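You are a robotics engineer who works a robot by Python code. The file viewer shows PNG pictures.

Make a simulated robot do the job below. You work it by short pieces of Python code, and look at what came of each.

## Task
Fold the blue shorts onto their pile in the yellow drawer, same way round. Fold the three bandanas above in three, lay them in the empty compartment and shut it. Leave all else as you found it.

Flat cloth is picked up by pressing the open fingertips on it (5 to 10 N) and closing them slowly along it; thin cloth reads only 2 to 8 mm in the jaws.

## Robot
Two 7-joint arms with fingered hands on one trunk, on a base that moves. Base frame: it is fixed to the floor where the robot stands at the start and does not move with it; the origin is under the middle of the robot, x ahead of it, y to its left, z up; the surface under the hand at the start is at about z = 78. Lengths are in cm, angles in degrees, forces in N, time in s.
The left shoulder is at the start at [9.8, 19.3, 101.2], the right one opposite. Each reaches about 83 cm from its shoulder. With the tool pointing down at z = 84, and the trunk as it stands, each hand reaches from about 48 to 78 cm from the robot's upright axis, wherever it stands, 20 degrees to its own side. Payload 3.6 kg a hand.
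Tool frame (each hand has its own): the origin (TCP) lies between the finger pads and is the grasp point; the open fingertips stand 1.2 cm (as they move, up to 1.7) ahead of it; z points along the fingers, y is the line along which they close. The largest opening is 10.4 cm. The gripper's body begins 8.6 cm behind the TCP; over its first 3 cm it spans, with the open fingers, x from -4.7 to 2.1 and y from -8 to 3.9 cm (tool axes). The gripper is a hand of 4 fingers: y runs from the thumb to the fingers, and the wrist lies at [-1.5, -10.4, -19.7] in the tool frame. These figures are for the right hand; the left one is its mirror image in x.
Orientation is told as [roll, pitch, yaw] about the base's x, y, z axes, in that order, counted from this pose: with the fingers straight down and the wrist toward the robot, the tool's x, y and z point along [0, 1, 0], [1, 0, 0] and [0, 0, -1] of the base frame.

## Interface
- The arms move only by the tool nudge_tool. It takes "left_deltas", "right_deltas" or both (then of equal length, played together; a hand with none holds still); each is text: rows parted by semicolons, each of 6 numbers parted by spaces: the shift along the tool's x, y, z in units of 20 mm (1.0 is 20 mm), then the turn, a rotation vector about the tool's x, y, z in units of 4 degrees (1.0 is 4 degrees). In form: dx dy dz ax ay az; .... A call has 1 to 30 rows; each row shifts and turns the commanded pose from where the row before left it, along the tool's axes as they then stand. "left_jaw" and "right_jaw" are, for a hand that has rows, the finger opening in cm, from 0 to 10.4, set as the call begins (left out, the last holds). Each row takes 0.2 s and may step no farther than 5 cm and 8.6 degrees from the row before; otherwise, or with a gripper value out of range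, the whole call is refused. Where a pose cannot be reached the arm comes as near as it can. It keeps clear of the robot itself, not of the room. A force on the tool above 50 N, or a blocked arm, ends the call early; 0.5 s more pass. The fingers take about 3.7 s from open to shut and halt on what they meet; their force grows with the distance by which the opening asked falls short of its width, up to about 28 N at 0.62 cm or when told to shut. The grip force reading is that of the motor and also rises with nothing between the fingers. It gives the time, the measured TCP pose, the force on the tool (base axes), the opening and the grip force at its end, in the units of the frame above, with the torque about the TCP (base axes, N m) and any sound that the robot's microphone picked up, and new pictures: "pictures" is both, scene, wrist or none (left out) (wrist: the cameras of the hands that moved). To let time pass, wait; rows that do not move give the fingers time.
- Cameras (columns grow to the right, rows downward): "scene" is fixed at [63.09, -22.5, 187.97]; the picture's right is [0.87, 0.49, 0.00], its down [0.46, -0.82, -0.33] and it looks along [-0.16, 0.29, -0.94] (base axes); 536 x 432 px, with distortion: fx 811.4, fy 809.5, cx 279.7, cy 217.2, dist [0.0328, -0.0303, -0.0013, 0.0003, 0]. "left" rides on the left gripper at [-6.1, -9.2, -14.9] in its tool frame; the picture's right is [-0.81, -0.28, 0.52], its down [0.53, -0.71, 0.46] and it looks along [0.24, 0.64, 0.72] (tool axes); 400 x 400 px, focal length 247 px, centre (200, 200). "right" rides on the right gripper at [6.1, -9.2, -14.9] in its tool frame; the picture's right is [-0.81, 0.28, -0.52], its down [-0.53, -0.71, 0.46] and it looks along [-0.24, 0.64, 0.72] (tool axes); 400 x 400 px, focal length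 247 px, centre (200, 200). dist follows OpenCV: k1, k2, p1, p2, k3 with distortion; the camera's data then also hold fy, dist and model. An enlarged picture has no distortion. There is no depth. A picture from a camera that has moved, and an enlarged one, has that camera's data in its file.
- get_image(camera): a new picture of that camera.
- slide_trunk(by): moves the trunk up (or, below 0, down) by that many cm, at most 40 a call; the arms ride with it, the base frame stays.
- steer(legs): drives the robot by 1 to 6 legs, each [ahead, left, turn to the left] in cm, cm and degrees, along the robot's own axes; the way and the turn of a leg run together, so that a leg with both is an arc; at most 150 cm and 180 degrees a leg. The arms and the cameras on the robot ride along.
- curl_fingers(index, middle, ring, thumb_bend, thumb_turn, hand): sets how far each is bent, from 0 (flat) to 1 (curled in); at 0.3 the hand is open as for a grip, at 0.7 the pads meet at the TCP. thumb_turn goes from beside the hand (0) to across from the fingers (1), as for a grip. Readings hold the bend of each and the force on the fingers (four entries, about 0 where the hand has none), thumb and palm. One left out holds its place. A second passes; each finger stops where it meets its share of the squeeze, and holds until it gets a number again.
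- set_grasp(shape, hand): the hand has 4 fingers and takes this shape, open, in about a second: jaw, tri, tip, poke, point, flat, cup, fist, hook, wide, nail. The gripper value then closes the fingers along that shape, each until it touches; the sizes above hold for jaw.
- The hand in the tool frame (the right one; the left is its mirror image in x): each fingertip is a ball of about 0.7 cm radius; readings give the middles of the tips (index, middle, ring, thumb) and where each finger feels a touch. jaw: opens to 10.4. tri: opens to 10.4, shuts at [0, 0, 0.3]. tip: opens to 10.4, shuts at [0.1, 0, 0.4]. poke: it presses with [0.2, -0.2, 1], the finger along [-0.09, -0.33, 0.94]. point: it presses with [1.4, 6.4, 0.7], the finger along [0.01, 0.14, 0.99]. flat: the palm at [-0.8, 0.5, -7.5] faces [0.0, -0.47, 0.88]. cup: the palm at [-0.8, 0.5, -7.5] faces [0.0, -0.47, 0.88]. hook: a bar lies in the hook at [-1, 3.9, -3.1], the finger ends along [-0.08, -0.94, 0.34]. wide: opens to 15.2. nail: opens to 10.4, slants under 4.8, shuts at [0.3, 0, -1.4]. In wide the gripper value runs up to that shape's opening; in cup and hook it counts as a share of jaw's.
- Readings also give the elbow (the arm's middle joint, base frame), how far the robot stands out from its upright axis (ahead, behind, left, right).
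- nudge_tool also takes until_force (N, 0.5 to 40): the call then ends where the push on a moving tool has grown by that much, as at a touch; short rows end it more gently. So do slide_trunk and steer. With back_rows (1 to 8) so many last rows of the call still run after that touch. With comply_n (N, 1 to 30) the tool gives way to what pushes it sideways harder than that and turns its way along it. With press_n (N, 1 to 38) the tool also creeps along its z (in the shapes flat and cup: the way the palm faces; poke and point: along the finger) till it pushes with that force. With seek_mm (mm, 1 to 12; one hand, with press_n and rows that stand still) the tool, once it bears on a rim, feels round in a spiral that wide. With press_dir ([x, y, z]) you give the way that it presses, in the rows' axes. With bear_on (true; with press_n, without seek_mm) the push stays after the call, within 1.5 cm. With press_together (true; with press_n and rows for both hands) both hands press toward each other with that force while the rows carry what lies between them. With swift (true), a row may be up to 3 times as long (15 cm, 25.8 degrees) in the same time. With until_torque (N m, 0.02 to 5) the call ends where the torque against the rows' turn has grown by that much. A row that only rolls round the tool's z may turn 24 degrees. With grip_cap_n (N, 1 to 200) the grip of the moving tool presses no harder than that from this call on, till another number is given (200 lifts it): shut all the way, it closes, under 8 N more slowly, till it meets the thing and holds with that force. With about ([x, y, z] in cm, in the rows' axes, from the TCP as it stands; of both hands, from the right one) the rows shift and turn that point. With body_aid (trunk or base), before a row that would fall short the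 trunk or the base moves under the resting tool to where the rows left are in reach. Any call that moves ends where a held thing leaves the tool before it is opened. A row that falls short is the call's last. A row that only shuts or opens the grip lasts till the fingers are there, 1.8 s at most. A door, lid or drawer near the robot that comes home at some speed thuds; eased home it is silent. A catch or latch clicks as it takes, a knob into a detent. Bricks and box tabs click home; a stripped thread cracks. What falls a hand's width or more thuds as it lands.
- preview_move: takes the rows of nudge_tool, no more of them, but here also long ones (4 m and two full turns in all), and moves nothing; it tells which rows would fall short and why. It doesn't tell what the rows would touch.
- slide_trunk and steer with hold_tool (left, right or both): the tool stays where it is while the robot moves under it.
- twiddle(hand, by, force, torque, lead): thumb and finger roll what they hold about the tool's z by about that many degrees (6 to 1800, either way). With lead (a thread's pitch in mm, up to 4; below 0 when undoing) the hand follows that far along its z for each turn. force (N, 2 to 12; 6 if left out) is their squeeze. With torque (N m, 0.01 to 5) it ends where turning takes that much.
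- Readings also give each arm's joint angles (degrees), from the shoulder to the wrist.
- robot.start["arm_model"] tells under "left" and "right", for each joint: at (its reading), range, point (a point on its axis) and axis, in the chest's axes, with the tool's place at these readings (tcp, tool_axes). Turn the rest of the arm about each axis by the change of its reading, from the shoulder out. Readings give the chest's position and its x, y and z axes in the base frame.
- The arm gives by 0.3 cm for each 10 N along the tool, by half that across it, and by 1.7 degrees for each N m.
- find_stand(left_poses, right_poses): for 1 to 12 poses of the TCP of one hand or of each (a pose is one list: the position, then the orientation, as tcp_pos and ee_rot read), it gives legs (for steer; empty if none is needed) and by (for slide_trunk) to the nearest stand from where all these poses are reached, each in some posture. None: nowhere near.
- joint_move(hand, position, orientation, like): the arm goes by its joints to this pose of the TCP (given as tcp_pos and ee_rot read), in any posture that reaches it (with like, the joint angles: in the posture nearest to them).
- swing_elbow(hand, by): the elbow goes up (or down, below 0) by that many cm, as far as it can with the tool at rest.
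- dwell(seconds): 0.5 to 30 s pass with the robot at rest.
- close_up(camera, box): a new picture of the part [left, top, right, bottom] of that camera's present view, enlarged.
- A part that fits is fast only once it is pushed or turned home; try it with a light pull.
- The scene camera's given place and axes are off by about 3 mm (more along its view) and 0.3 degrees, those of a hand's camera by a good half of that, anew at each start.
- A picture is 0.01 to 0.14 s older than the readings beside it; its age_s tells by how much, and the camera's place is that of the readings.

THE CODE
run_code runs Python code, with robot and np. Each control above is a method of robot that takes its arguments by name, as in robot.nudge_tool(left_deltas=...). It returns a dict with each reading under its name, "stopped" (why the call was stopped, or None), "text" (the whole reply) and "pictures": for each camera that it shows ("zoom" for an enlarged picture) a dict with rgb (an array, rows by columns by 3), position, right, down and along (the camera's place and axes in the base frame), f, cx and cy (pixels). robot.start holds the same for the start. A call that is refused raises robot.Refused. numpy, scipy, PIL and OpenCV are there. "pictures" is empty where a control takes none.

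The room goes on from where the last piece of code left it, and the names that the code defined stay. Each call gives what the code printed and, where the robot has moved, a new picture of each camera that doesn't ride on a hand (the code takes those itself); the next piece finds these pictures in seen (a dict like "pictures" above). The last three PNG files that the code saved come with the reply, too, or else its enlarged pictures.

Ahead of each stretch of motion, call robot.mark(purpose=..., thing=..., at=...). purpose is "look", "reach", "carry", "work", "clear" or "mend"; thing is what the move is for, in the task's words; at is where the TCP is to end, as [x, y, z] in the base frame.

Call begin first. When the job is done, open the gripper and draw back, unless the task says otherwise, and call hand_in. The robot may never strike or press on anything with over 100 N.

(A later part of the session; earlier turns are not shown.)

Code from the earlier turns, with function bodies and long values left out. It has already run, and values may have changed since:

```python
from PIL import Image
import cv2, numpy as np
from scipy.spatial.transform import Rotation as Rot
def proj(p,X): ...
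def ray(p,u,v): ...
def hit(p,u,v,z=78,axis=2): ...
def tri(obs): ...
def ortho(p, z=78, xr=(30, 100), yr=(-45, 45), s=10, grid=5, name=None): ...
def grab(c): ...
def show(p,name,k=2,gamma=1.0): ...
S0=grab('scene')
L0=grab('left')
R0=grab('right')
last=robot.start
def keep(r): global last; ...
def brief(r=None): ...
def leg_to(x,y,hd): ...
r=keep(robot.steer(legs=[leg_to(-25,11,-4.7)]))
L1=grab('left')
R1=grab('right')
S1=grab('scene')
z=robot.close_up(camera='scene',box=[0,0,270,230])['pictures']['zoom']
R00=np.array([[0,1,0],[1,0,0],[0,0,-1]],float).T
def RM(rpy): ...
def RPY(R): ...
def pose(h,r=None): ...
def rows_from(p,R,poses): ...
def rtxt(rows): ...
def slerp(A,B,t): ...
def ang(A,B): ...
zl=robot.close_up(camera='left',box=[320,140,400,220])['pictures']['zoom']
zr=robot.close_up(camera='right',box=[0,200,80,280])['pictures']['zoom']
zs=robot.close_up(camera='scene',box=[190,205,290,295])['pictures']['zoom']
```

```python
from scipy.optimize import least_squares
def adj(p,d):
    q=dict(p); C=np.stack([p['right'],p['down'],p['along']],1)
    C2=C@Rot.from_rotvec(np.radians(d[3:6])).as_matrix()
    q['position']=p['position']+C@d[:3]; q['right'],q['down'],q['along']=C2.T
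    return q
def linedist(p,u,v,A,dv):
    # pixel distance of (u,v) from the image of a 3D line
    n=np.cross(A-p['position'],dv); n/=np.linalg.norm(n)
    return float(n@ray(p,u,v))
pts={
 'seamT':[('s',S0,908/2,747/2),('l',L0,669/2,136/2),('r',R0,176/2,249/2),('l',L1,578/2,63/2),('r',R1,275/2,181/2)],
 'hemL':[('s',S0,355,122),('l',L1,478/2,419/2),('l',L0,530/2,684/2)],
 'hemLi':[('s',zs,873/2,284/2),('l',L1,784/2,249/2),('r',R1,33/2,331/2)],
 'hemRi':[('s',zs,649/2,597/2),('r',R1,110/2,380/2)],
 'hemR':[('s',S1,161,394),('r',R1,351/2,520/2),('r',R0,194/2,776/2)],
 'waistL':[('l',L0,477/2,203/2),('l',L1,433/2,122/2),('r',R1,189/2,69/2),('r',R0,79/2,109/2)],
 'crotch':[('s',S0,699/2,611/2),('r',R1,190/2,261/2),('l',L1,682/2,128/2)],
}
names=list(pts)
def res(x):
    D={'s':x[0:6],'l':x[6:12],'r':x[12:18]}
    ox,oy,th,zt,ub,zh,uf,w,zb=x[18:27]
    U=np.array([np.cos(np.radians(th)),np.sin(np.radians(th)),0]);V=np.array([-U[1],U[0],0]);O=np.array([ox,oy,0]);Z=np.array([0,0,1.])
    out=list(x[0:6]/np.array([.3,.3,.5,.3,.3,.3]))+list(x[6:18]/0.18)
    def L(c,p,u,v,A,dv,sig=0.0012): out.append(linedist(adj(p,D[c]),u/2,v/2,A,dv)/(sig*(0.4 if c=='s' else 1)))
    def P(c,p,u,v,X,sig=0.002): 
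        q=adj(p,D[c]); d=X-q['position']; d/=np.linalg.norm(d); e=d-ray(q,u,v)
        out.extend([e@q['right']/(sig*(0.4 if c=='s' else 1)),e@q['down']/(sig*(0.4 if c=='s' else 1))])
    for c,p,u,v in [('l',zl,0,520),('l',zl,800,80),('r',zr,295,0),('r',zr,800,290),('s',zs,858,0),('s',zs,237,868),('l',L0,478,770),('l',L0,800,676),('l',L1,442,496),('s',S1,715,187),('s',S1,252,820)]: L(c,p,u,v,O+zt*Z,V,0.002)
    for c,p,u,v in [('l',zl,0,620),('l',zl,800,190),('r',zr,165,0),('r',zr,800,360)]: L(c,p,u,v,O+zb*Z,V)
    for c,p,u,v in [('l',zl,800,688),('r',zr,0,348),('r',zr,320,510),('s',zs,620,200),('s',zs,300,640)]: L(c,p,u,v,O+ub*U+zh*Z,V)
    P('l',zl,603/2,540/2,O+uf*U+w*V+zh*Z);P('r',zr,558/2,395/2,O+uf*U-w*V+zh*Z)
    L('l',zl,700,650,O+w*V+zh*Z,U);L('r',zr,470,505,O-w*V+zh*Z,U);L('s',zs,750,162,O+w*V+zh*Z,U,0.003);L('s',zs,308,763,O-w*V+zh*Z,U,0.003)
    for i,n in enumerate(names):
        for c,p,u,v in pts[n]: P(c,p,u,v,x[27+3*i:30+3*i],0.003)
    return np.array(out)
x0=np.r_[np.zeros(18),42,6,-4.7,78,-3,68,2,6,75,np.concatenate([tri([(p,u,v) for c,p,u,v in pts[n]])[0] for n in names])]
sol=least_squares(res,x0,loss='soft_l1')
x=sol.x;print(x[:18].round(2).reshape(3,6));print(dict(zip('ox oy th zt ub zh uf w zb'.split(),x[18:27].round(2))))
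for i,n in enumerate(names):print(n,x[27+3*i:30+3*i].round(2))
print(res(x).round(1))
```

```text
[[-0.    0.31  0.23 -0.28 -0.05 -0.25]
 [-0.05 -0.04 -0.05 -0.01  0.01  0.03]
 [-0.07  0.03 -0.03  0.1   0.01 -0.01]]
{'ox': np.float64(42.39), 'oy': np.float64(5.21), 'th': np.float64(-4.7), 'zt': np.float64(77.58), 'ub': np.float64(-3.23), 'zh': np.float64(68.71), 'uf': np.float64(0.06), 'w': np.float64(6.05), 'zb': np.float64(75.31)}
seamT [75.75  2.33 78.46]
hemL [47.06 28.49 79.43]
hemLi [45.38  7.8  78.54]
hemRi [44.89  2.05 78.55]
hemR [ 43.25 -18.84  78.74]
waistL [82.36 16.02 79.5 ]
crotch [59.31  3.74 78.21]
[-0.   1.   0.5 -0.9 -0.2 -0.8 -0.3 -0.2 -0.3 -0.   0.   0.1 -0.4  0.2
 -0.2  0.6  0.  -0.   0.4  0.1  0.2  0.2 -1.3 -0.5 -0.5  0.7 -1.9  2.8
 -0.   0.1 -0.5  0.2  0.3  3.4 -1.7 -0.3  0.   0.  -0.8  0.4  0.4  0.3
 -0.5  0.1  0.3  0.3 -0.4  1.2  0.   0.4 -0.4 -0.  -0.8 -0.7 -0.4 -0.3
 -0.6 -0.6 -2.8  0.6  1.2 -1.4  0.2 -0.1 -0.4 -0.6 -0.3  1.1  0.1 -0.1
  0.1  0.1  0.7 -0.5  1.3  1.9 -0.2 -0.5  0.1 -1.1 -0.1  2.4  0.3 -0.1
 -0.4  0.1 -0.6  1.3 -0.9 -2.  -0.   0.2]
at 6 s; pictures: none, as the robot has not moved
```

```python
CAL={'scene':x[0:6].copy(),'left':x[6:12].copy(),'right':x[12:18].copy()}
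TH=-4.7;O=np.array([42.39,5.21,0]);U=np.array([np.cos(np.radians(TH)),np.sin(np.radians(TH)),0]);V=np.array([-U[1],U[0],0]);Z=np.array([0,0,1.])
def C(u,v,z): return O+u*U+v*V+z*Z
def toC(X): X=np.asarray(X,float); return np.stack([(X-O)@U,(X-O)@V,X[...,2]],-1)
RC=Rot.from_euler('z',TH,degrees=True).as_matrix()
def RT(roll=0,pitch=0,yaw=0): return RC@RM([roll,pitch,yaw])
def prev(h,poses):
    p,R=pose(h)
    try:
        r=robot.preview_move(**{h+'_deltas':rtxt(rows_from(p,R,poses))}); return r['text']
    except robot.Refused as e: return 'REF '+str(e)
def ty(R,a): return R@Rot.from_euler('y',a,degrees=True).as_matrix()
for h in ['right','left']:
  for pit in [-45,-60]:
    for a in [0,25]:
        R=ty(RT(0,pit,0),a if h=='right' else -a)
        ps=[(C(-9,0,73),R),(C(-3.2,0,68.7),R)]+[(C(-3.2-d,0,68.7),R) for d in (10,15,20,25,30,35)]
        print(h,pit,a,R[:,2].round(2),prev(h,ps),'\n')
```

```text
right -45 0 [ 0.7  -0.06 -0.71] right hand would fall short: row 2, 3, 4, 5, 6, 7, 8 (row 2: joint 3, 5 at its end (1 is at the shoulder); short by 2.5 cm and 0.0 degrees; no clear posture reaches the last pose from here; it does with the base -10.0 cm ahead and 0.0 to the left; with body_aid the robot looks for a place from which the rows are in reach)
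right fingertips at the last pose, as now bent (base frame): [[8.6, 8.6, 72.6], [8.6, 6.9, 72.6], [8.2, 5.2, 72.9], [0.3, 8.7, 64.4]] 

right -45 25 [ 0.67  0.37 -0.64] right hand would fall short: row 1, 2, 3, 4, 5, 6, 7, 8 (row 1: joint 4, 5 at its end (1 is at the shoulder); short by 13.9 cm and 22.0 degrees; no clear posture reaches the last pose from here; it does with the base 0.0 cm ahead and 10.0 to the left; it does with the tool turned by [10.0, 18.0, 21.0] degrees about the base axes; with body_aid the robot looks for a place from which the rows are in reach)
right fingertips at the last pose, as now bent (base frame): [[8.5, 8.7, 72.8], [9.0, 7.1, 72.3], [9.1, 5.4, 72.0], [0.3, 8.8, 64.4]] 

right -60 0 [ 0.86 -0.07 -0.5 ] right hand would fall short: row 1, 2, 3, 4, 5, 6, 7, 8 (row 1: joint 3, 6 at its end (1 is at the shoulder); short by 5.8 cm and 11.0 degrees; no clear posture reaches the last pose from here; it does with the base -10.0 cm ahead and 0.0 to the left; with body_aid the robot looks for a place from which the rows are in reach)
right fingertips at the last pose, as now bent (base frame): [[7.5, 8.7, 73.6], [7.5, 7.0, 73.6], [7.0, 5.3, 73.8], [1.6, 8.6, 63.5]] 

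right -60 25 [ 0.82  0.36 -0.45] right hand would fall short: row 1, 2, 3, 4, 5, 6, 7, 8 (row 1: joint 4, 5 at its end (1 is at the shoulder); short by 16.5 cm and 33.0 degrees; no clear posture reaches the last pose from here; it does with the base 0.0 cm ahead and 10.0 to the left; it does with the tool turned by [4.0, 19.0, 23.0] degrees about the base axes; with body_aid the robot looks for a place from which the rows are in reach)
right fingertips at the last pose, as now bent (base frame): [[7.3, 8.8, 73.7], [7.9, 7.2, 73.4], [8.1, 5.5, 73.2], [1.6, 8.7, 63.5]] 

left -45 0 [ 0.7  -0.06 -0.71] left hand would fall short: row 8 (row 8: the arm would meet the robot's body; short by 5.0 cm and 0.0 degrees; no clear posture reaches the last pose from here; it does with the base -7.1 cm ahead and 7.1 to the left; it does with the tool turned by [-17.0, -20.0, -15.0] degrees about the base axes; with body_aid the robot looks for a place from which the rows are in reach)
left fingertips at the last pose, as now bent (base frame): [[8.5, 7.4, 72.6], [8.8, 9.1, 72.6], [8.7, 10.7, 73.0], [0.3, 8.7, 64.4]] 

left -45 25 [ 0.6  -0.47 -0.64] left hand would fall short: row 8 (row 8: the arm would meet the robot's body; short by 1.2 cm and 0.0 degrees; the last pose is in reach with the trunk moved by 5.0 cm; with body_aid the robot looks for a place from which the rows are in reach)
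left fingertips at the last pose, as now bent (base frame): [[8.4, 7.3, 72.8], [9.1, 8.8, 72.3], [9.6, 10.4, 72.1], [0.3, 8.6, 64.4]] 

left -60 0 [ 0.86 -0.07 -0.5 ] left hand would fall short: row 1, 8 (row 1: joint 4 at its end (1 is at the shoulder); short by 18.7 cm and 36.0 degrees; no clear posture reaches the last pose from here; it does with the base -7.1 cm ahead and 7.1 to the left; it does with the tool turned by [-15.0, 1.0, -26.0] degrees about the base axes; with body_aid the robot looks for a place from which the rows are in reach)
left fingertips at the last pose, as now bent (base frame): [[7.4, 7.5, 73.6], [7.7, 9.2, 73.6], [7.5, 10.8, 73.9], [1.6, 8.6, 63.5]] 

left -60 25 [ 0.75 -0.49 -0.45] every row is in reach
left fingertips at the last pose, as now bent (base frame): [[7.2, 7.4, 73.7], [8.1, 8.8, 73.4], [8.5, 10.4, 73.3], [1.6, 8.5, 63.5]]
at 6 s; pictures: scene
```

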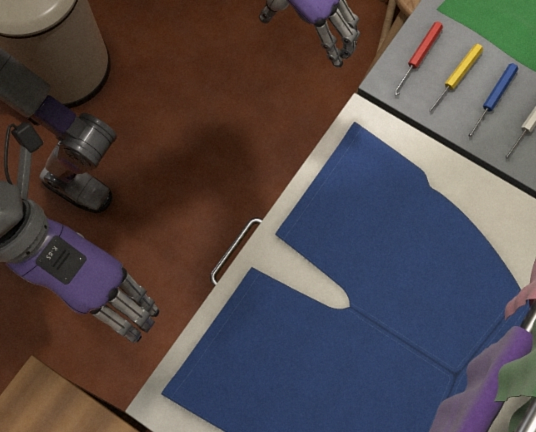

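```python
from scipy.interpolate import CubicSpline, PchipInterpolator
from scipy.spatial.transform import RotationSpline
def dense(p,R,wps,smooth=True,n=400):
    P=np.array([p]+[w[0] for w in wps],float); Rs=[R]+[w[1] for w in wps]
    seg=np.array([max(np.linalg.norm(P[i+1]-P[i]),ang(Rs[i],Rs[i+1])*0.4,1e-3) for i in range(len(P)-1)])
    s=np.r_[0,np.cumsum(seg)]; t=np.linspace(0,s[-1],n)
    if smooth and len(P)>2: Pd=PchipInterpolator(s,P)(t)
    else: Pd=np.stack([np.interp(t,s,P[:,k]) for k in range(3)],1)
    idx=np.clip(np.searchsorted(s,t,side='right')-1,0,len(seg)-1)
    Rd=[slerp(Rs[i],Rs[i+1],(tt-s[i])/seg[i]) for i,tt in zip(idx,t)]
    return Pd,Rd
def cost(Pd,Rd,step,astep):
    dp=np.linalg.norm(np.diff(Pd,axis=0),axis=1)/step
    r=Rot.from_matrix(np.array(Rd)); da=np.degrees((r[:-1].inv()*r[1:]).magnitude())/astep
    return np.r_[0,np.cumsum(np.maximum(dp,da)+1e-9)]
def profile(N):
    w=np.ones(N)
    if N>=6: w[0]=w[-1]=0.4; w[1]=w[-2]=0.8
    elif N>=3: w[0]=w[-1]=0.6
    return np.cumsum(w)/w.sum()
def sample(Pd,Rd,c,N):
    f=profile(N)*c[-1]; k=np.interp(f,c,np.arange(len(c))); out=[]
    for kk in k:
        i=min(int(kk),len(c)-2); a=kk-i
        out.append((Pd[i]*(1-a)+Pd[i+1]*a,slerp(Rd[i],Rd[i+1],a)))
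    return out
def plan(left=None,right=None,step=3.0,astep=7.0,smooth=True,N=None,start=None):
    D={}
    for h,w in (('left',left),('right',right)):
        if w is None: continue
        p,R=(start or {}).get(h) or pose(h); Pd,Rd=dense(p,R,w,smooth); D[h]=(Pd,Rd,cost(Pd,Rd,step,astep))
    m=max(d[2][-1] for d in D.values())
    if N is None:
        N=int(np.ceil(m)); N+= 2 if N>=4 else (1 if N>=2 else 0); N=max(N,1)
    return {h:sample(*d,N) for h,d in D.items()}
def preview(pl):
    kw={h+'_deltas':rtxt(rows_from(*pose(h),ps)) for h,ps in pl.items()}
    t=robot.preview_move(**kw)['text']
    return '\n'.join(l for l in t.split('\n') if 'fingertips' not in l)
def run(pl,jaw=None,hold=0,quiet=False,**kw):
    rows={h:rows_from(*pose(h),ps)+[np.zeros(6)]*hold for h,ps in pl.items()}
    n=len(next(iter(rows.values())))
    for i in range(0,n,30):
        a={h+'_deltas':rtxt(r[i:i+30]) for h,r in rows.items()}
        if jaw and i==0:
            for h,j in jaw.items(): a[h+'_jaw']=j
        r=keep(robot.nudge_tool(**a,**kw))
        if r['stopped']: break
    if not quiet: st(r)
    ex=[l for l in r['text'].split('\n') if ':' not in l or not any(l.startswith(k) for k in ('time','left_','right_','trunk','robot x','stands','chest'))]
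    if ex: print('  >>',' | '.join(ex))
    return r
def st(r=None):
    r=r or last
    print('t',r['time'],'base',r['robot x, y, heading'],'trunk',r['trunk travel left (down, up)'],'stopped:',r.get('stopped'))
    for h in ['left','right']:
        p,R=pose(h,r)
        print(' ',h,'uvz',toC(p).round(2),'rpy',RPY(RC.T@R).round(1),'F',r[h+'_contact_force'],'w',r[h+'_gripper_width'],'gf',r[h+'_grasp_force'],'q',np.round(r[h+'_joint angles']).astype(int).tolist())
def cam(c):
    return adj(grab(c),CAL[c])
# own arm model
AM=robot.start['arm_model']
def fk(h,q,pts=False):
    m=AM[h]; R=np.eye(3); t=np.zeros(3); J=[]
    for i in range(7):
        a=np.array(m['axis'][i]);a=a/np.linalg.norm(a);pt=np.array(m['point'][i])
        J.append((R@pt+t,R@a))
        Ri=Rot.from_rotvec(a*np.radians(q[i]-m['at'][i])).as_matrix()
        t=R@(pt-Ri@pt)+t; R=R@Ri
    p=R@np.array(m['tcp'])+t; Rt=R@np.array(m['tool_axes']).T
    return (p,Rt,J) if pts else (p,Rt)
def chest(r=None):
    r=r or last
    return np.array(r['chest position']),np.array(r['chest axes']).T
cp,cR=chest()
for h in ['left','right']:
    p,R=fk(h,last[h+'_joint angles']);print(cp+cR@p,last[h+'_tcp_pos'],RPY(cR@R))
RH=ty(RT(0,-60,0),-15)
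bar=C(-3.2,-0.8,68.7); G=bar+0.5*RH[:,2]
pl=plan(left=[(C(-13,11,82),slerp(pose('left')[1],RH,0.6)),(G-6*RH[:,2],RH)])
print(len(pl['left']),preview(pl))
print(prev('left',pl['left']+[(G,RH)]+[(G-d*U,RH) for d in (10,20,25,30,33)]))
```

```text
[37.02230936 30.38938248 92.11763542] [37.01, 30.37, 92.11] [-0.00348336  0.09228342 -3.1794584 ]
[ 35.11176559 -12.60743725  99.33101973] [35.15, -12.63, 99.36] [ 2.28485222e-03  8.91017109e-02 -3.22741865e+00]
14 left hand would fall short: row 4, 5, 6, 7, 8, 9, 10, 11, 12, 13, 14 (row 4: joint 4 at its end (1 is at the shoulder); short by 0.9 cm and 2.0 degrees; another posture of the arm reaches the last pose; with body_aid the robot looks for a place from which the rows are in reach)
left hand would fall short: row 4, 5, 6, 7, 8, 9, 10, 11, 12, 13, 14, 15, 16, 17, 18, 19, 20 (row 4: joint 4 at its end (1 is at the shoulder); short by 0.9 cm and 2.0 degrees; the last pose is in reach with the trunk moved by 5.0 cm; with body_aid the robot looks for a place from which the rows are in reach)
left fingertips at the last pose, as now bent (base frame): [[9.6, 6.3, 73.4], [10.3, 7.9, 73.2], [10.5, 9.5, 73.3], [3.9, 7.4, 63.3]]
at 6 s; pictures: scene
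```

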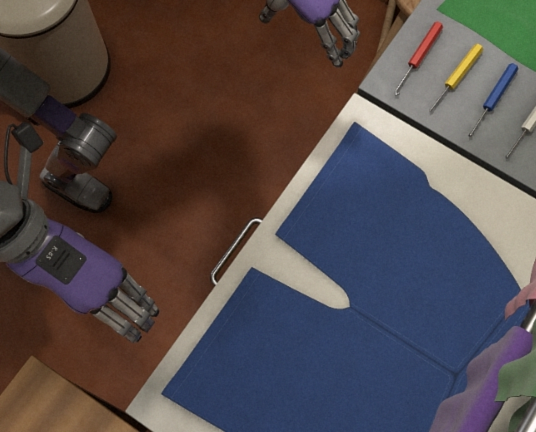

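```python
for a in (15,22):
  RH=ty(RT(0,-58,0),-a)
  bar=C(-3.2,-0.8,68.7); G=bar+0.5*RH[:,2]
  for mid,f in [((-12,14,78),0.25),((-12,8,78),0.3),((-11,6,80),0.4)]:
    pl=plan(left=[(C(*mid),slerp(pose('left')[1],RH,f)),(G-6*RH[:,2],RH)])
    print(a,mid,f,len(pl['left']),prev('left',pl['left']+[(G,RH)]+[(G-d*U,RH) for d in (10,20,25,30,33)]).split('\n')[0])
```

```text
15 (-12, 14, 78) 0.25 15 left hand would fall short: row 7, 8, 9, 10, 11, 12, 13 (row 7: joint 4 at its end (1 is at the shoulder); short by 2.5 cm and 2.0 degrees; the last pose is in reach with the trunk moved by 10.0 cm; with body_aid the robot looks for a place from which the rows are in reach)
15 (-12, 8, 78) 0.3 16 left hand would fall short: row 7, 8, 9, 10, 11, 12, 13, 14 (row 7: joint 4 at its end (1 is at the shoulder); short by 1.9 cm and 2.0 degrees; the last pose is in reach with the trunk moved by 10.0 cm; with body_aid the robot looks for a place from which the rows are in reach)
15 (-11, 6, 80) 0.4 15 left hand would fall short: row 7, 8, 9, 10, 11, 12, 13, 14, 15 (row 7: joint 4 at its end (1 is at the shoulder); short by 2.6 cm and 3.0 degrees; the last pose is in reach with the trunk moved by 10.0 cm; with body_aid the robot looks for a place from which the rows are in reach)
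22 (-12, 14, 78) 0.25 15 left hand would fall short: row 7, 8, 9, 10, 11 (row 7: joint 4 at its end (1 is at the shoulder); short by 1.9 cm and 2.0 degrees; another posture of the arm reaches the last pose; with body_aid the robot looks for a place from which the rows are in reach)
22 (-12, 8, 78) 0.3 16 left hand would fall short: row 7, 8, 9, 10, 11, 12, 13 (row 7: joint 4 at its end (1 is at the shoulder); short by 1.8 cm and 2.0 degrees; another posture of the arm reaches the last pose; with body_aid the robot looks for a place from which the rows are in reach)
22 (-11, 6, 80) 0.4 15 left hand would fall short: row 7, 8, 9, 10, 11, 12, 13, 14 (row 7: joint 4 at its end (1 is at the shoulder); short by 2.4 cm and 3.0 degrees; another posture of the arm reaches the last pose; with body_aid the robot looks for a place from which the rows are in reach)
at 6 s; pictures: scene
```

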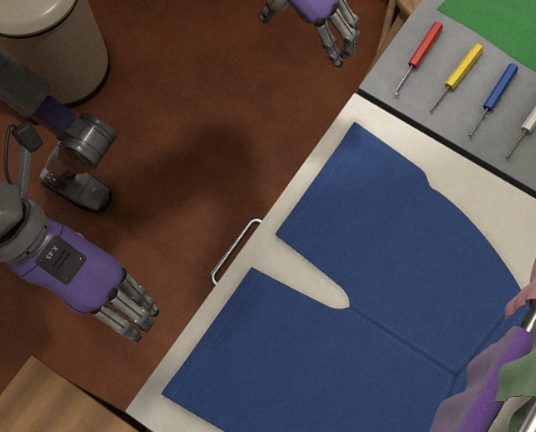

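```python
for a in (12,22):
  RH=ty(RT(0,-58,0),-a)
  bar=C(-3.2,-0.8,68.7); G=bar+0.5*RH[:,2]
  for mid,f in [((-8,3,84),0.35),((-7.5,1,82),0.45)]:
    pl=plan(left=[(C(*mid),slerp(pose('left')[1],RH,f)),(G-5*RH[:,2],RH)])
    print(a,mid,f,len(pl['left']),prev('left',pl['left']+[(G,RH)]+[(G-d*U,RH) for d in (5,10,15,20,25,30,33)]).split('\n')[0])
```

```text
12 (-8, 3, 84) 0.35 16 every row is in reach
12 (-7.5, 1, 82) 0.45 16 every row is in reach
22 (-8, 3, 84) 0.35 16 every row is in reach
22 (-7.5, 1, 82) 0.45 16 every row is in reach
at 6 s; pictures: scene
```

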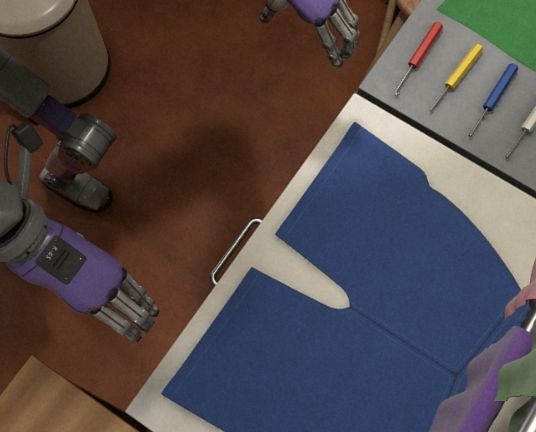

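```python
RH=ty(RT(0,-58,0),-12)
bar=C(-3.2,-0.8,68.7); G=bar+0.5*RH[:,2]
robot.mark(purpose='reach',thing='yellow drawer handle',at=G.round(1).tolist())
pl=plan(left=[(C(-8,3,84),slerp(pose('left')[1],RH,0.35)),(G-4*RH[:,2],RH)])
r=run(pl,jaw={'left':2.9})
print(toC(G-4*RH[:,2]),r['left_fingertips'])
p=cam('left');im=cv2.resize(p['rgb'],None,fx=2,fy=2,interpolation=cv2.INTER_CUBIC)
for v in np.arange(-6,6.1,1):
    uv,_=proj(p,C(-3.23,v,68.71));cv2.circle(im,tuple((uv*2).astype(int).tolist()),2,(255,0,0),-1)
Image.fromarray(im).save('a.png')
```

```text
t 9.6 base [-16.33, 6.99, -3.6] trunk [-24.0, 29.7] stopped: None
  left uvz [-6.09 -0.09 70.48] rpy [-12.1 -58.   -0.1] F [0.1, 0.0, 0.6] w 2.96 gf 0.0 q [72, 36, -89, 112, -63, -71, 109]
  right uvz [ -5.75 -18.37  99.36] rpy [0.  0.  1.5] F [0.1, 0.2, 0.3] w 10.37 gf 0.0 q [140, 51, -70, 115, -104, 97, -119]
  >> left joints allow a turn about the tool's z of: [140.0, -170.0] | stops so far: 1
[-6.10330674 -0.07230908 70.5141874 ] [[-0.64, 2.21, 0.4], [1.11, 2.15, 0.35], [2.73, 2.23, 0.05], [-0.04, -2.19, 0.27]]
at 10 s; pictures: scene, a.png
```

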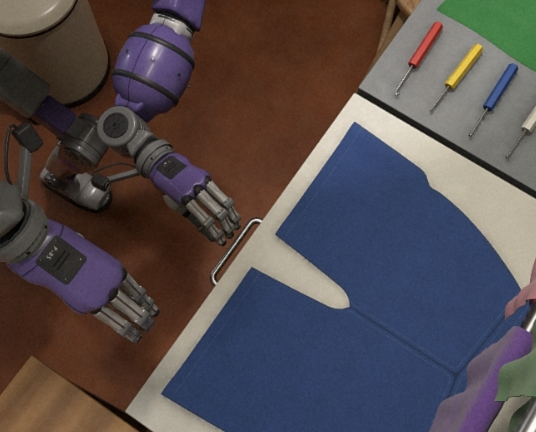

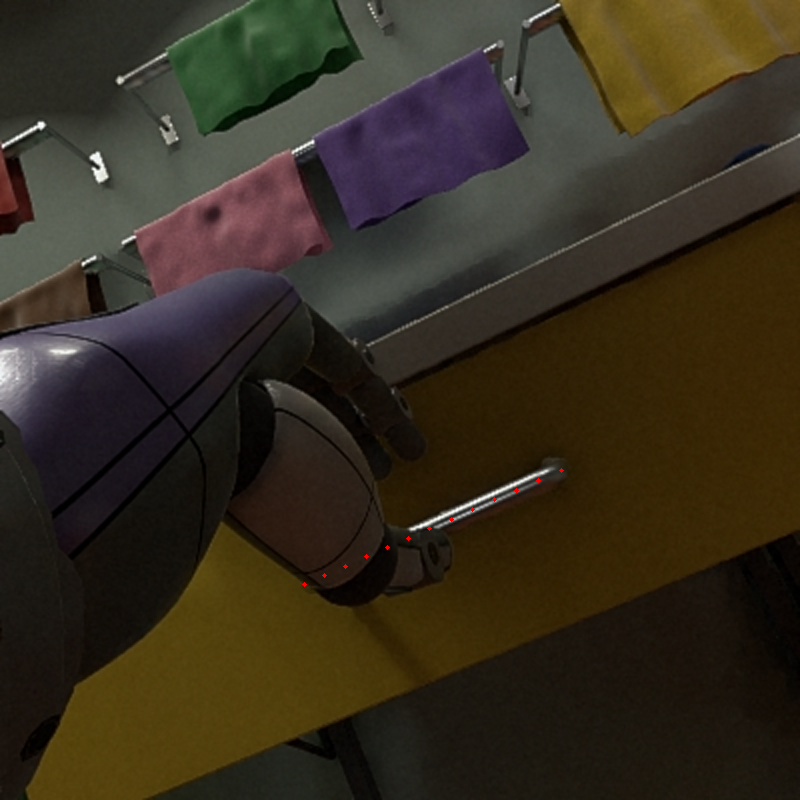

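```python
def zoom(c,box): return adj(robot.close_up(camera=c,box=box)['pictures']['zoom'],CAL[c])
L2=p
Z2a=zoom('left',[50,0,200,150]);Z2b=zoom('left',[135,0,285,150]);show(Z2a,'a.png',2,0.7);show(Z2b,'b.png',2,0.7)
G=G+np.array([0,0,0.22])
r=run(plan(left=[(G,RH)],step=1.5),until_force=8)
r=run({'left':[pose('left')]},jaw={'left':0},hold=1)
print(r['left_finger forces'],r['left_fingertips'])
L3=cam('left');show(L3,'c.png',2,0.7)
```

```text
t 11.5 base [-16.33, 6.99, -3.6] trunk [-24.0, 29.7] stopped: None
  left uvz [-2.75 -0.87 68.73] rpy [-12.1 -57.9   0.5] F [0.1, 0.1, 0.1] w 2.96 gf 0.1 q [73, 32, -87, 103, -63, -68, 113]
  right uvz [ -5.75 -18.38  99.36] rpy [0.  0.  1.5] F [0.1, -0.1, 0.1] w 10.37 gf 0.1 q [140, 51, -70, 115, -104, 97, -119]
  >> left joints allow a turn about the tool's z of: [130.0, -160.0] | stops so far: 1
t 13.7 base [-16.33, 7.0, -3.6] trunk [-24.0, 29.7] stopped: None
  left uvz [-2.64 -0.78 68.37] rpy [-12.1 -57.7   0.6] F [2.7, 0.7, -2.9] w 0.16 gf 27.4 q [73, 32, -87, 103, -63, -68, 113]
  right uvz [ -5.68 -18.37  99.34] rpy [0.  0.1 1.5] F [0.2, 0.0, 0.6] w 10.37 gf 0.1 q [140, 51, -70, 115, -103, 97, -119]
  >> left joints allow a turn about the tool's z of: [130.0, -160.0] | stops so far: 1
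[15.4, 3.2, 0.1, 0.1, 23.8, 0.1] [[-0.59, 0.3, 0.28], [1.02, 0.01, 0.09], [2.69, 0.04, 0.02], [-0.07, -0.78, 0.07]]
at 14 s; pictures: scene, a.png, b.png, c.png
```

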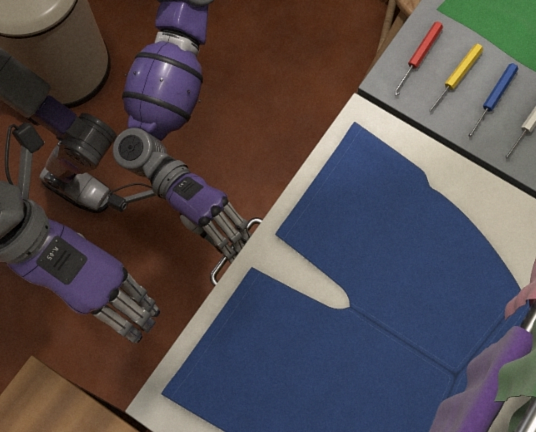

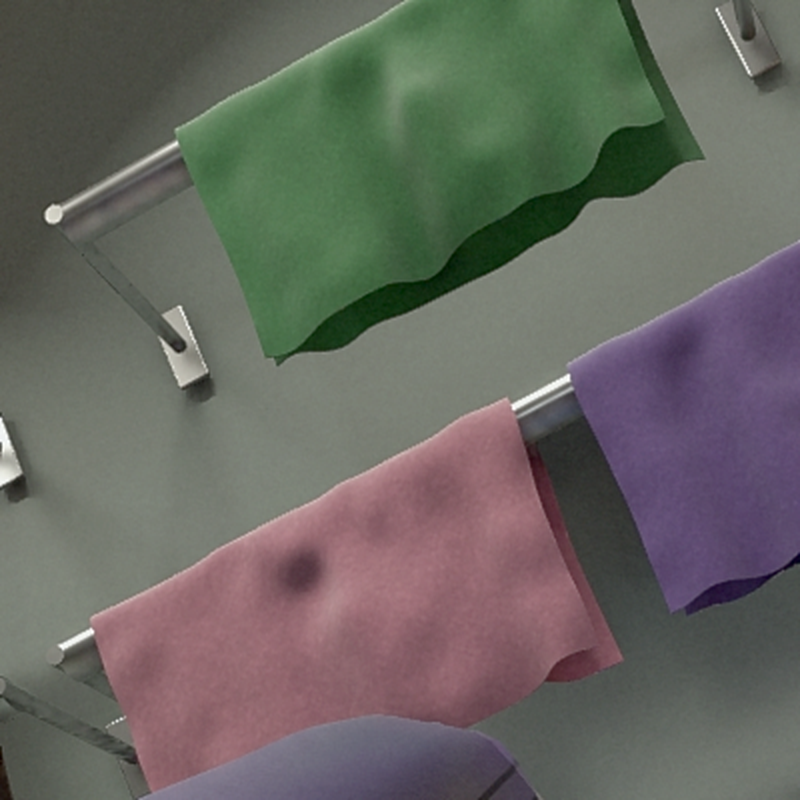

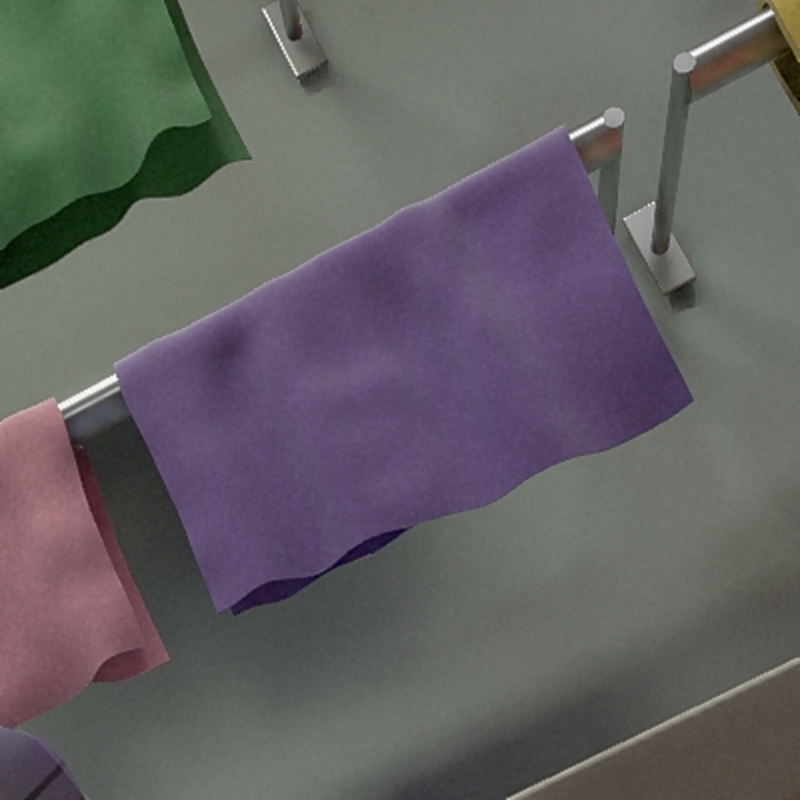

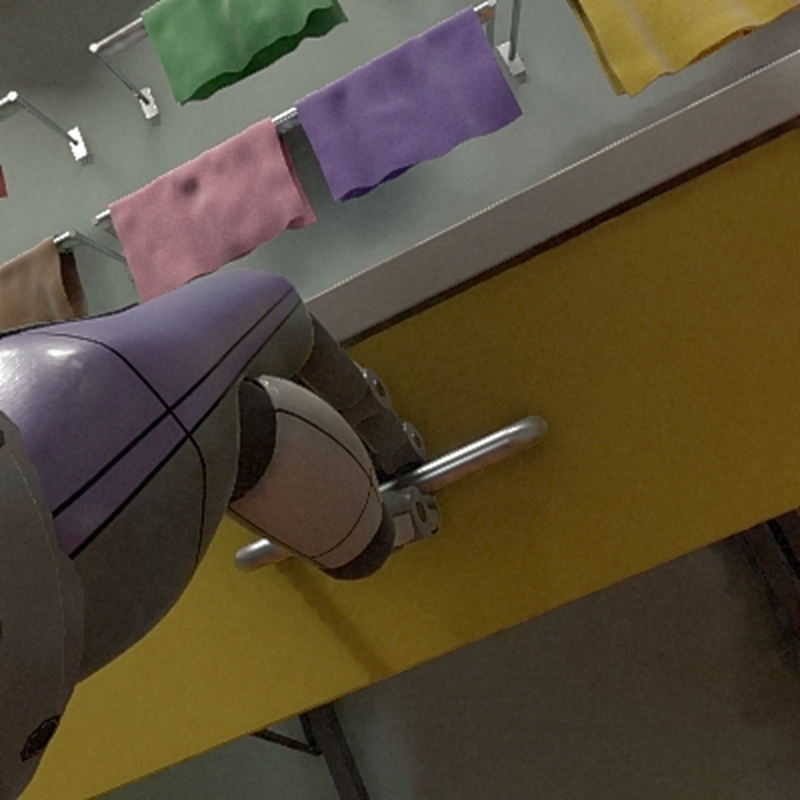

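```python
robot.mark(purpose='work',thing='yellow drawer',at=(G-30*U).round(1).tolist())
p,R=pose('left')
r=run(plan(left=[(G-18*U,R)],step=1.5))
L4=cam('left');show(L4,'a.png',2,0.7);R4=cam('right');show(R4,'b.png',2,0.7)
```

```text
t 17.1 base [-16.33, 6.99, -3.6] trunk [-24.0, 29.7] stopped: None
  left uvz [-20.19  -0.74  68.4 ] rpy [-11.9 -57.9   0.6] F [13.9, -0.1, -7.6] w 0.0 gf 27.6 q [57, 37, -98, 121, -81, -85, 104]
  right uvz [ -5.6  -18.37  99.28] rpy [0.  0.1 1.4] F [0.2, 0.1, 0.2] w 10.37 gf 0.0 q [140, 51, -70, 115, -104, 97, -119]
  >> left joints allow a turn about the tool's z of: [220.0, -150.0] | stops so far: 1
at 17 s; pictures: scene, a.png, b.png
```

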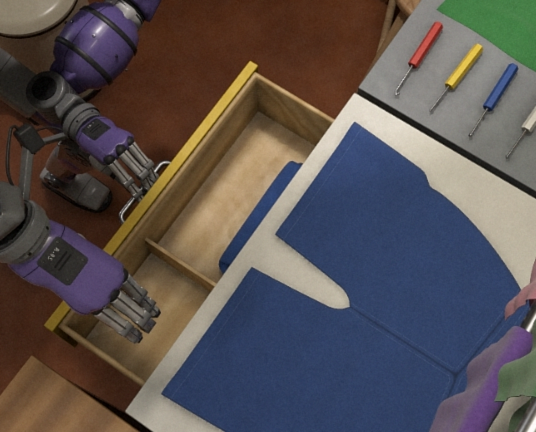

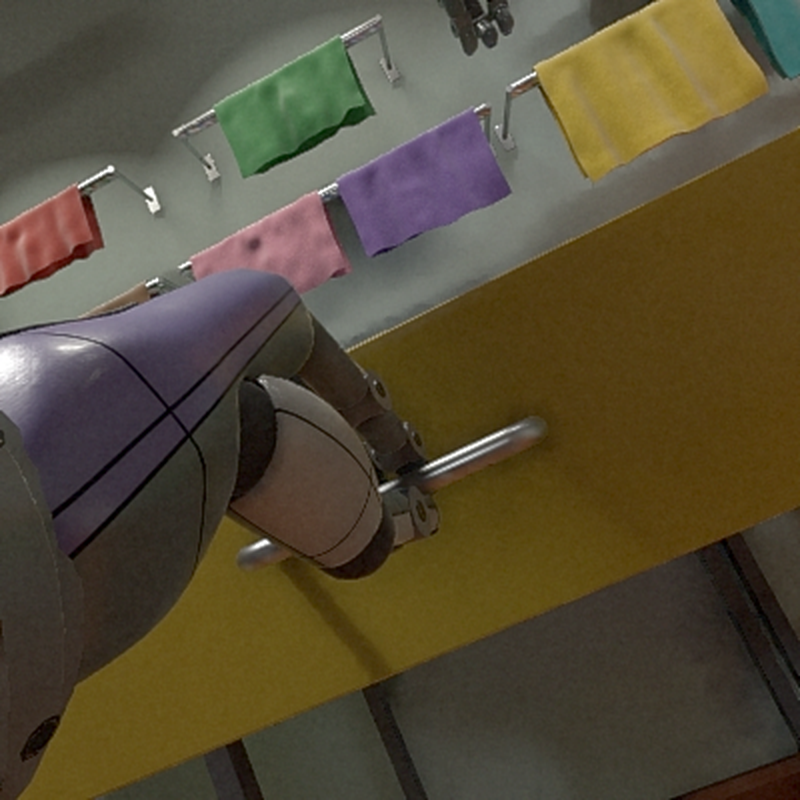

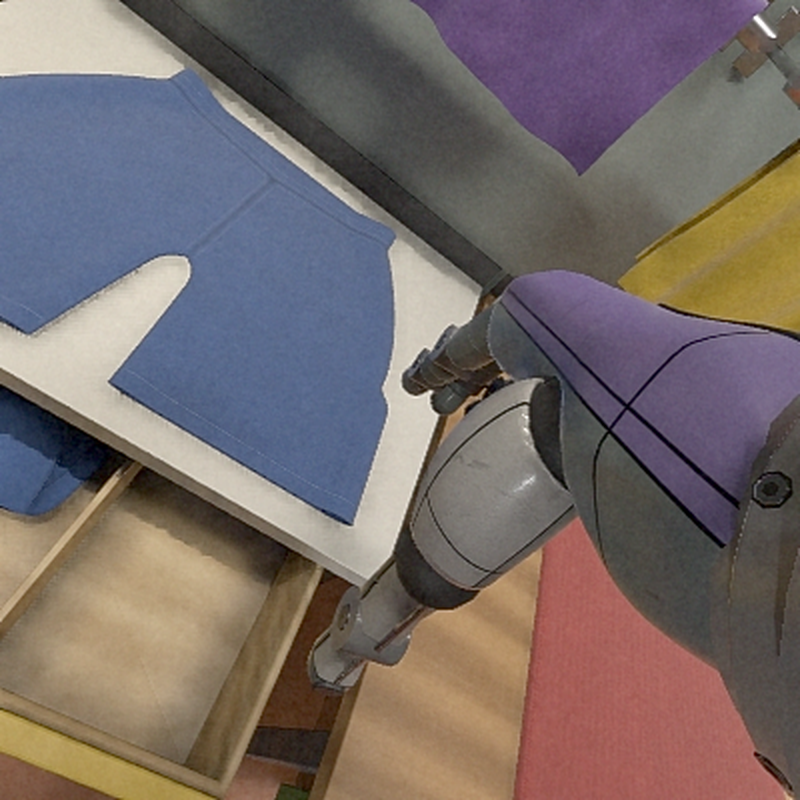

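```python
p,R=pose('left')
pl=plan(left=[(p-17*U,R)],step=1.0)
print(preview(pl))
r=run(pl,until_force=12)
L5=cam('left');R5=cam('right');show(R5,'b.png',2,0.7)
S5=cam('scene');show(S5,'a.png',2,0.8)
```

```text
left hand would fall short: row 20 (row 20: the arm would meet the robot's body; short by 0.4 cm and 0.0 degrees; the last pose is in reach with the trunk moved by 5.0 cm; with body_aid the robot looks for a place from which the rows are in reach)
t 24.1 base [-16.33, 6.99, -3.6] trunk [-24.0, 29.7] stopped: None
  left uvz [-36.61  -0.7   68.43] rpy [-11.9 -58.    0.5] F [13.5, -2.6, -9.4] w 0.0 gf 28.1 q [40, 35, -111, 121, -105, -98, 99]
  right uvz [ -5.63 -18.38  99.29] rpy [0.  0.1 1.5] F [-0.2, 0.0, 0.4] w 10.37 gf 0.0 q [140, 51, -70, 115, -103, 97, -119]
  >> left hand out of reach, approached as far as the arm can: row 20 (row 20: the arm would meet the robot's body; short by 0.4 cm and 0.0 degrees) | left joints allow a turn about the tool's z of: [70.0, 0.0] | stops so far: 1
at 24 s; pictures: scene, b.png, a.png
```

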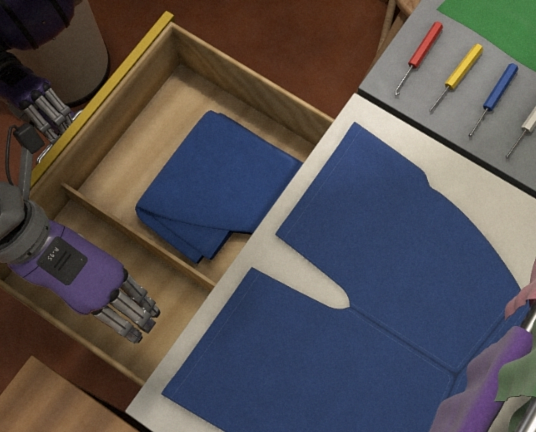

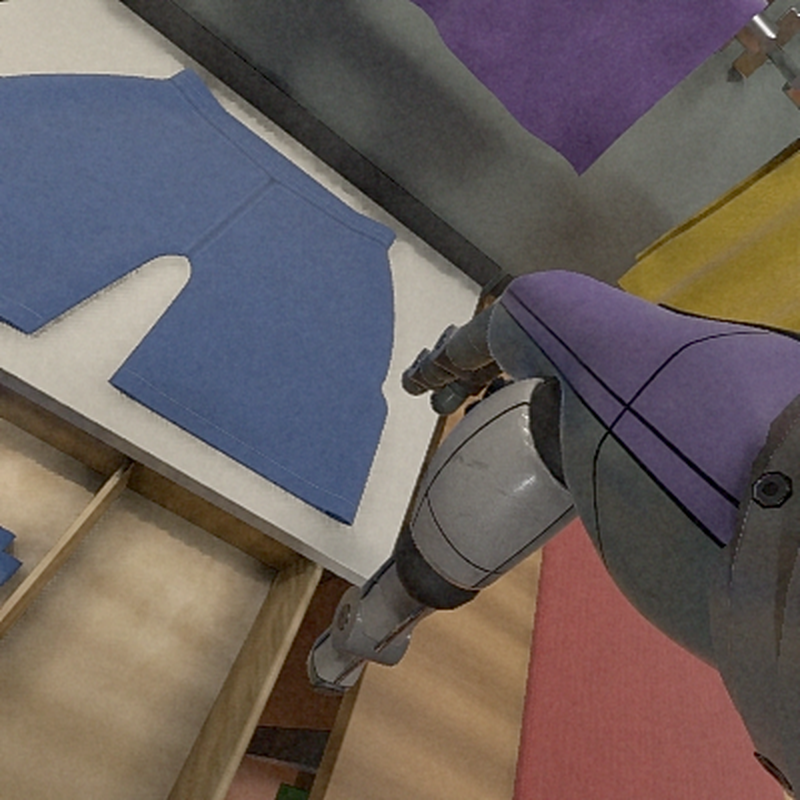

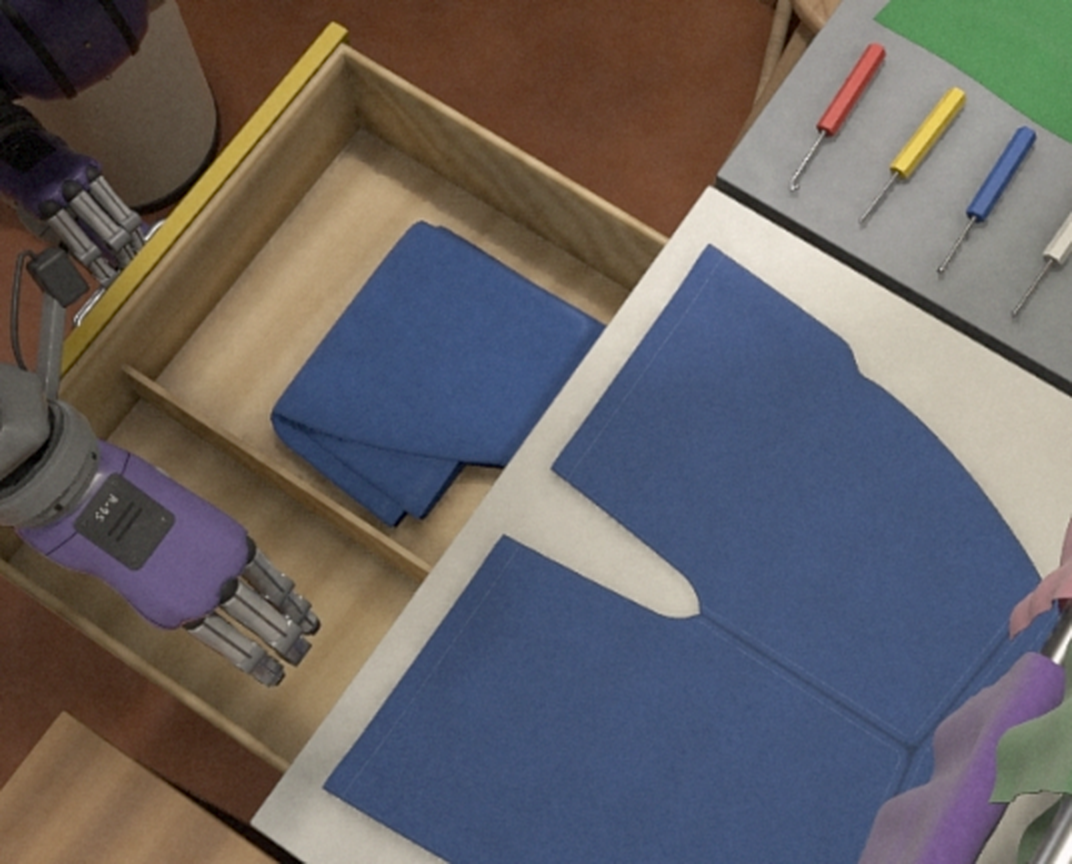

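```python
def orthoC(p,z=78,ur=(-40,50),vr=(-35,35),s=10,grid=5,name=None,gamma=0.8):
    us=np.arange(ur[1],ur[0],-1/s); vs=np.arange(vr[1],vr[0],-1/s)
    VV,UU=np.meshgrid(vs,us)
    P=O+UU[...,None]*U+VV[...,None]*V+z*Z
    uv,zz=proj(p,P); uv[zz<=0.1]=-100
    im=cv2.remap(p['rgb'],uv[...,0].astype(np.float32),uv[...,1].astype(np.float32),cv2.INTER_CUBIC)
    im=np.ascontiguousarray((255*(im/255.)**gamma).astype(np.uint8))
    if grid:
        ov=im.copy()
        gu=np.arange(np.ceil(ur[0]/grid)*grid,ur[1],grid);gv=np.arange(np.ceil(vr[0]/grid)*grid,vr[1],grid)
        for a in gu: r=int(round((ur[1]-a)*s)); cv2.line(ov,(0,r),(im.shape[1],r),(255,255,255),1)
        for a in gv: c=int(round((vr[1]-a)*s)); cv2.line(ov,(c,0),(c,im.shape[0]),(255,255,255),1)
        im=cv2.addWeighted(ov,0.2,im,0.8,0)
        for a in gu: r=int(round((ur[1]-a)*s)); cv2.putText(im,f'{a:g}',(2,r-2),0,0.4,(255,255,0),1)
        for a in gv: c=int(round((vr[1]-a)*s)); cv2.putText(im,f'{a:g}',(c+2,12),0,0.4,(255,255,0),1)
    if name: Image.fromarray(im).save(name)
    return im
ZP=zoom('scene',[120,95,330,275]);show(ZP,'a.png',2,0.55)
orthoC(S5,z=65,ur=(-40,10),vr=(-30,30),s=16,name='b.png')
orthoC(S5,z=78.3,ur=(-5,48),vr=(-32,32),s=15,name='c.png')
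```

```text
at 24 s; pictures: a.png, b.png, c.png
```

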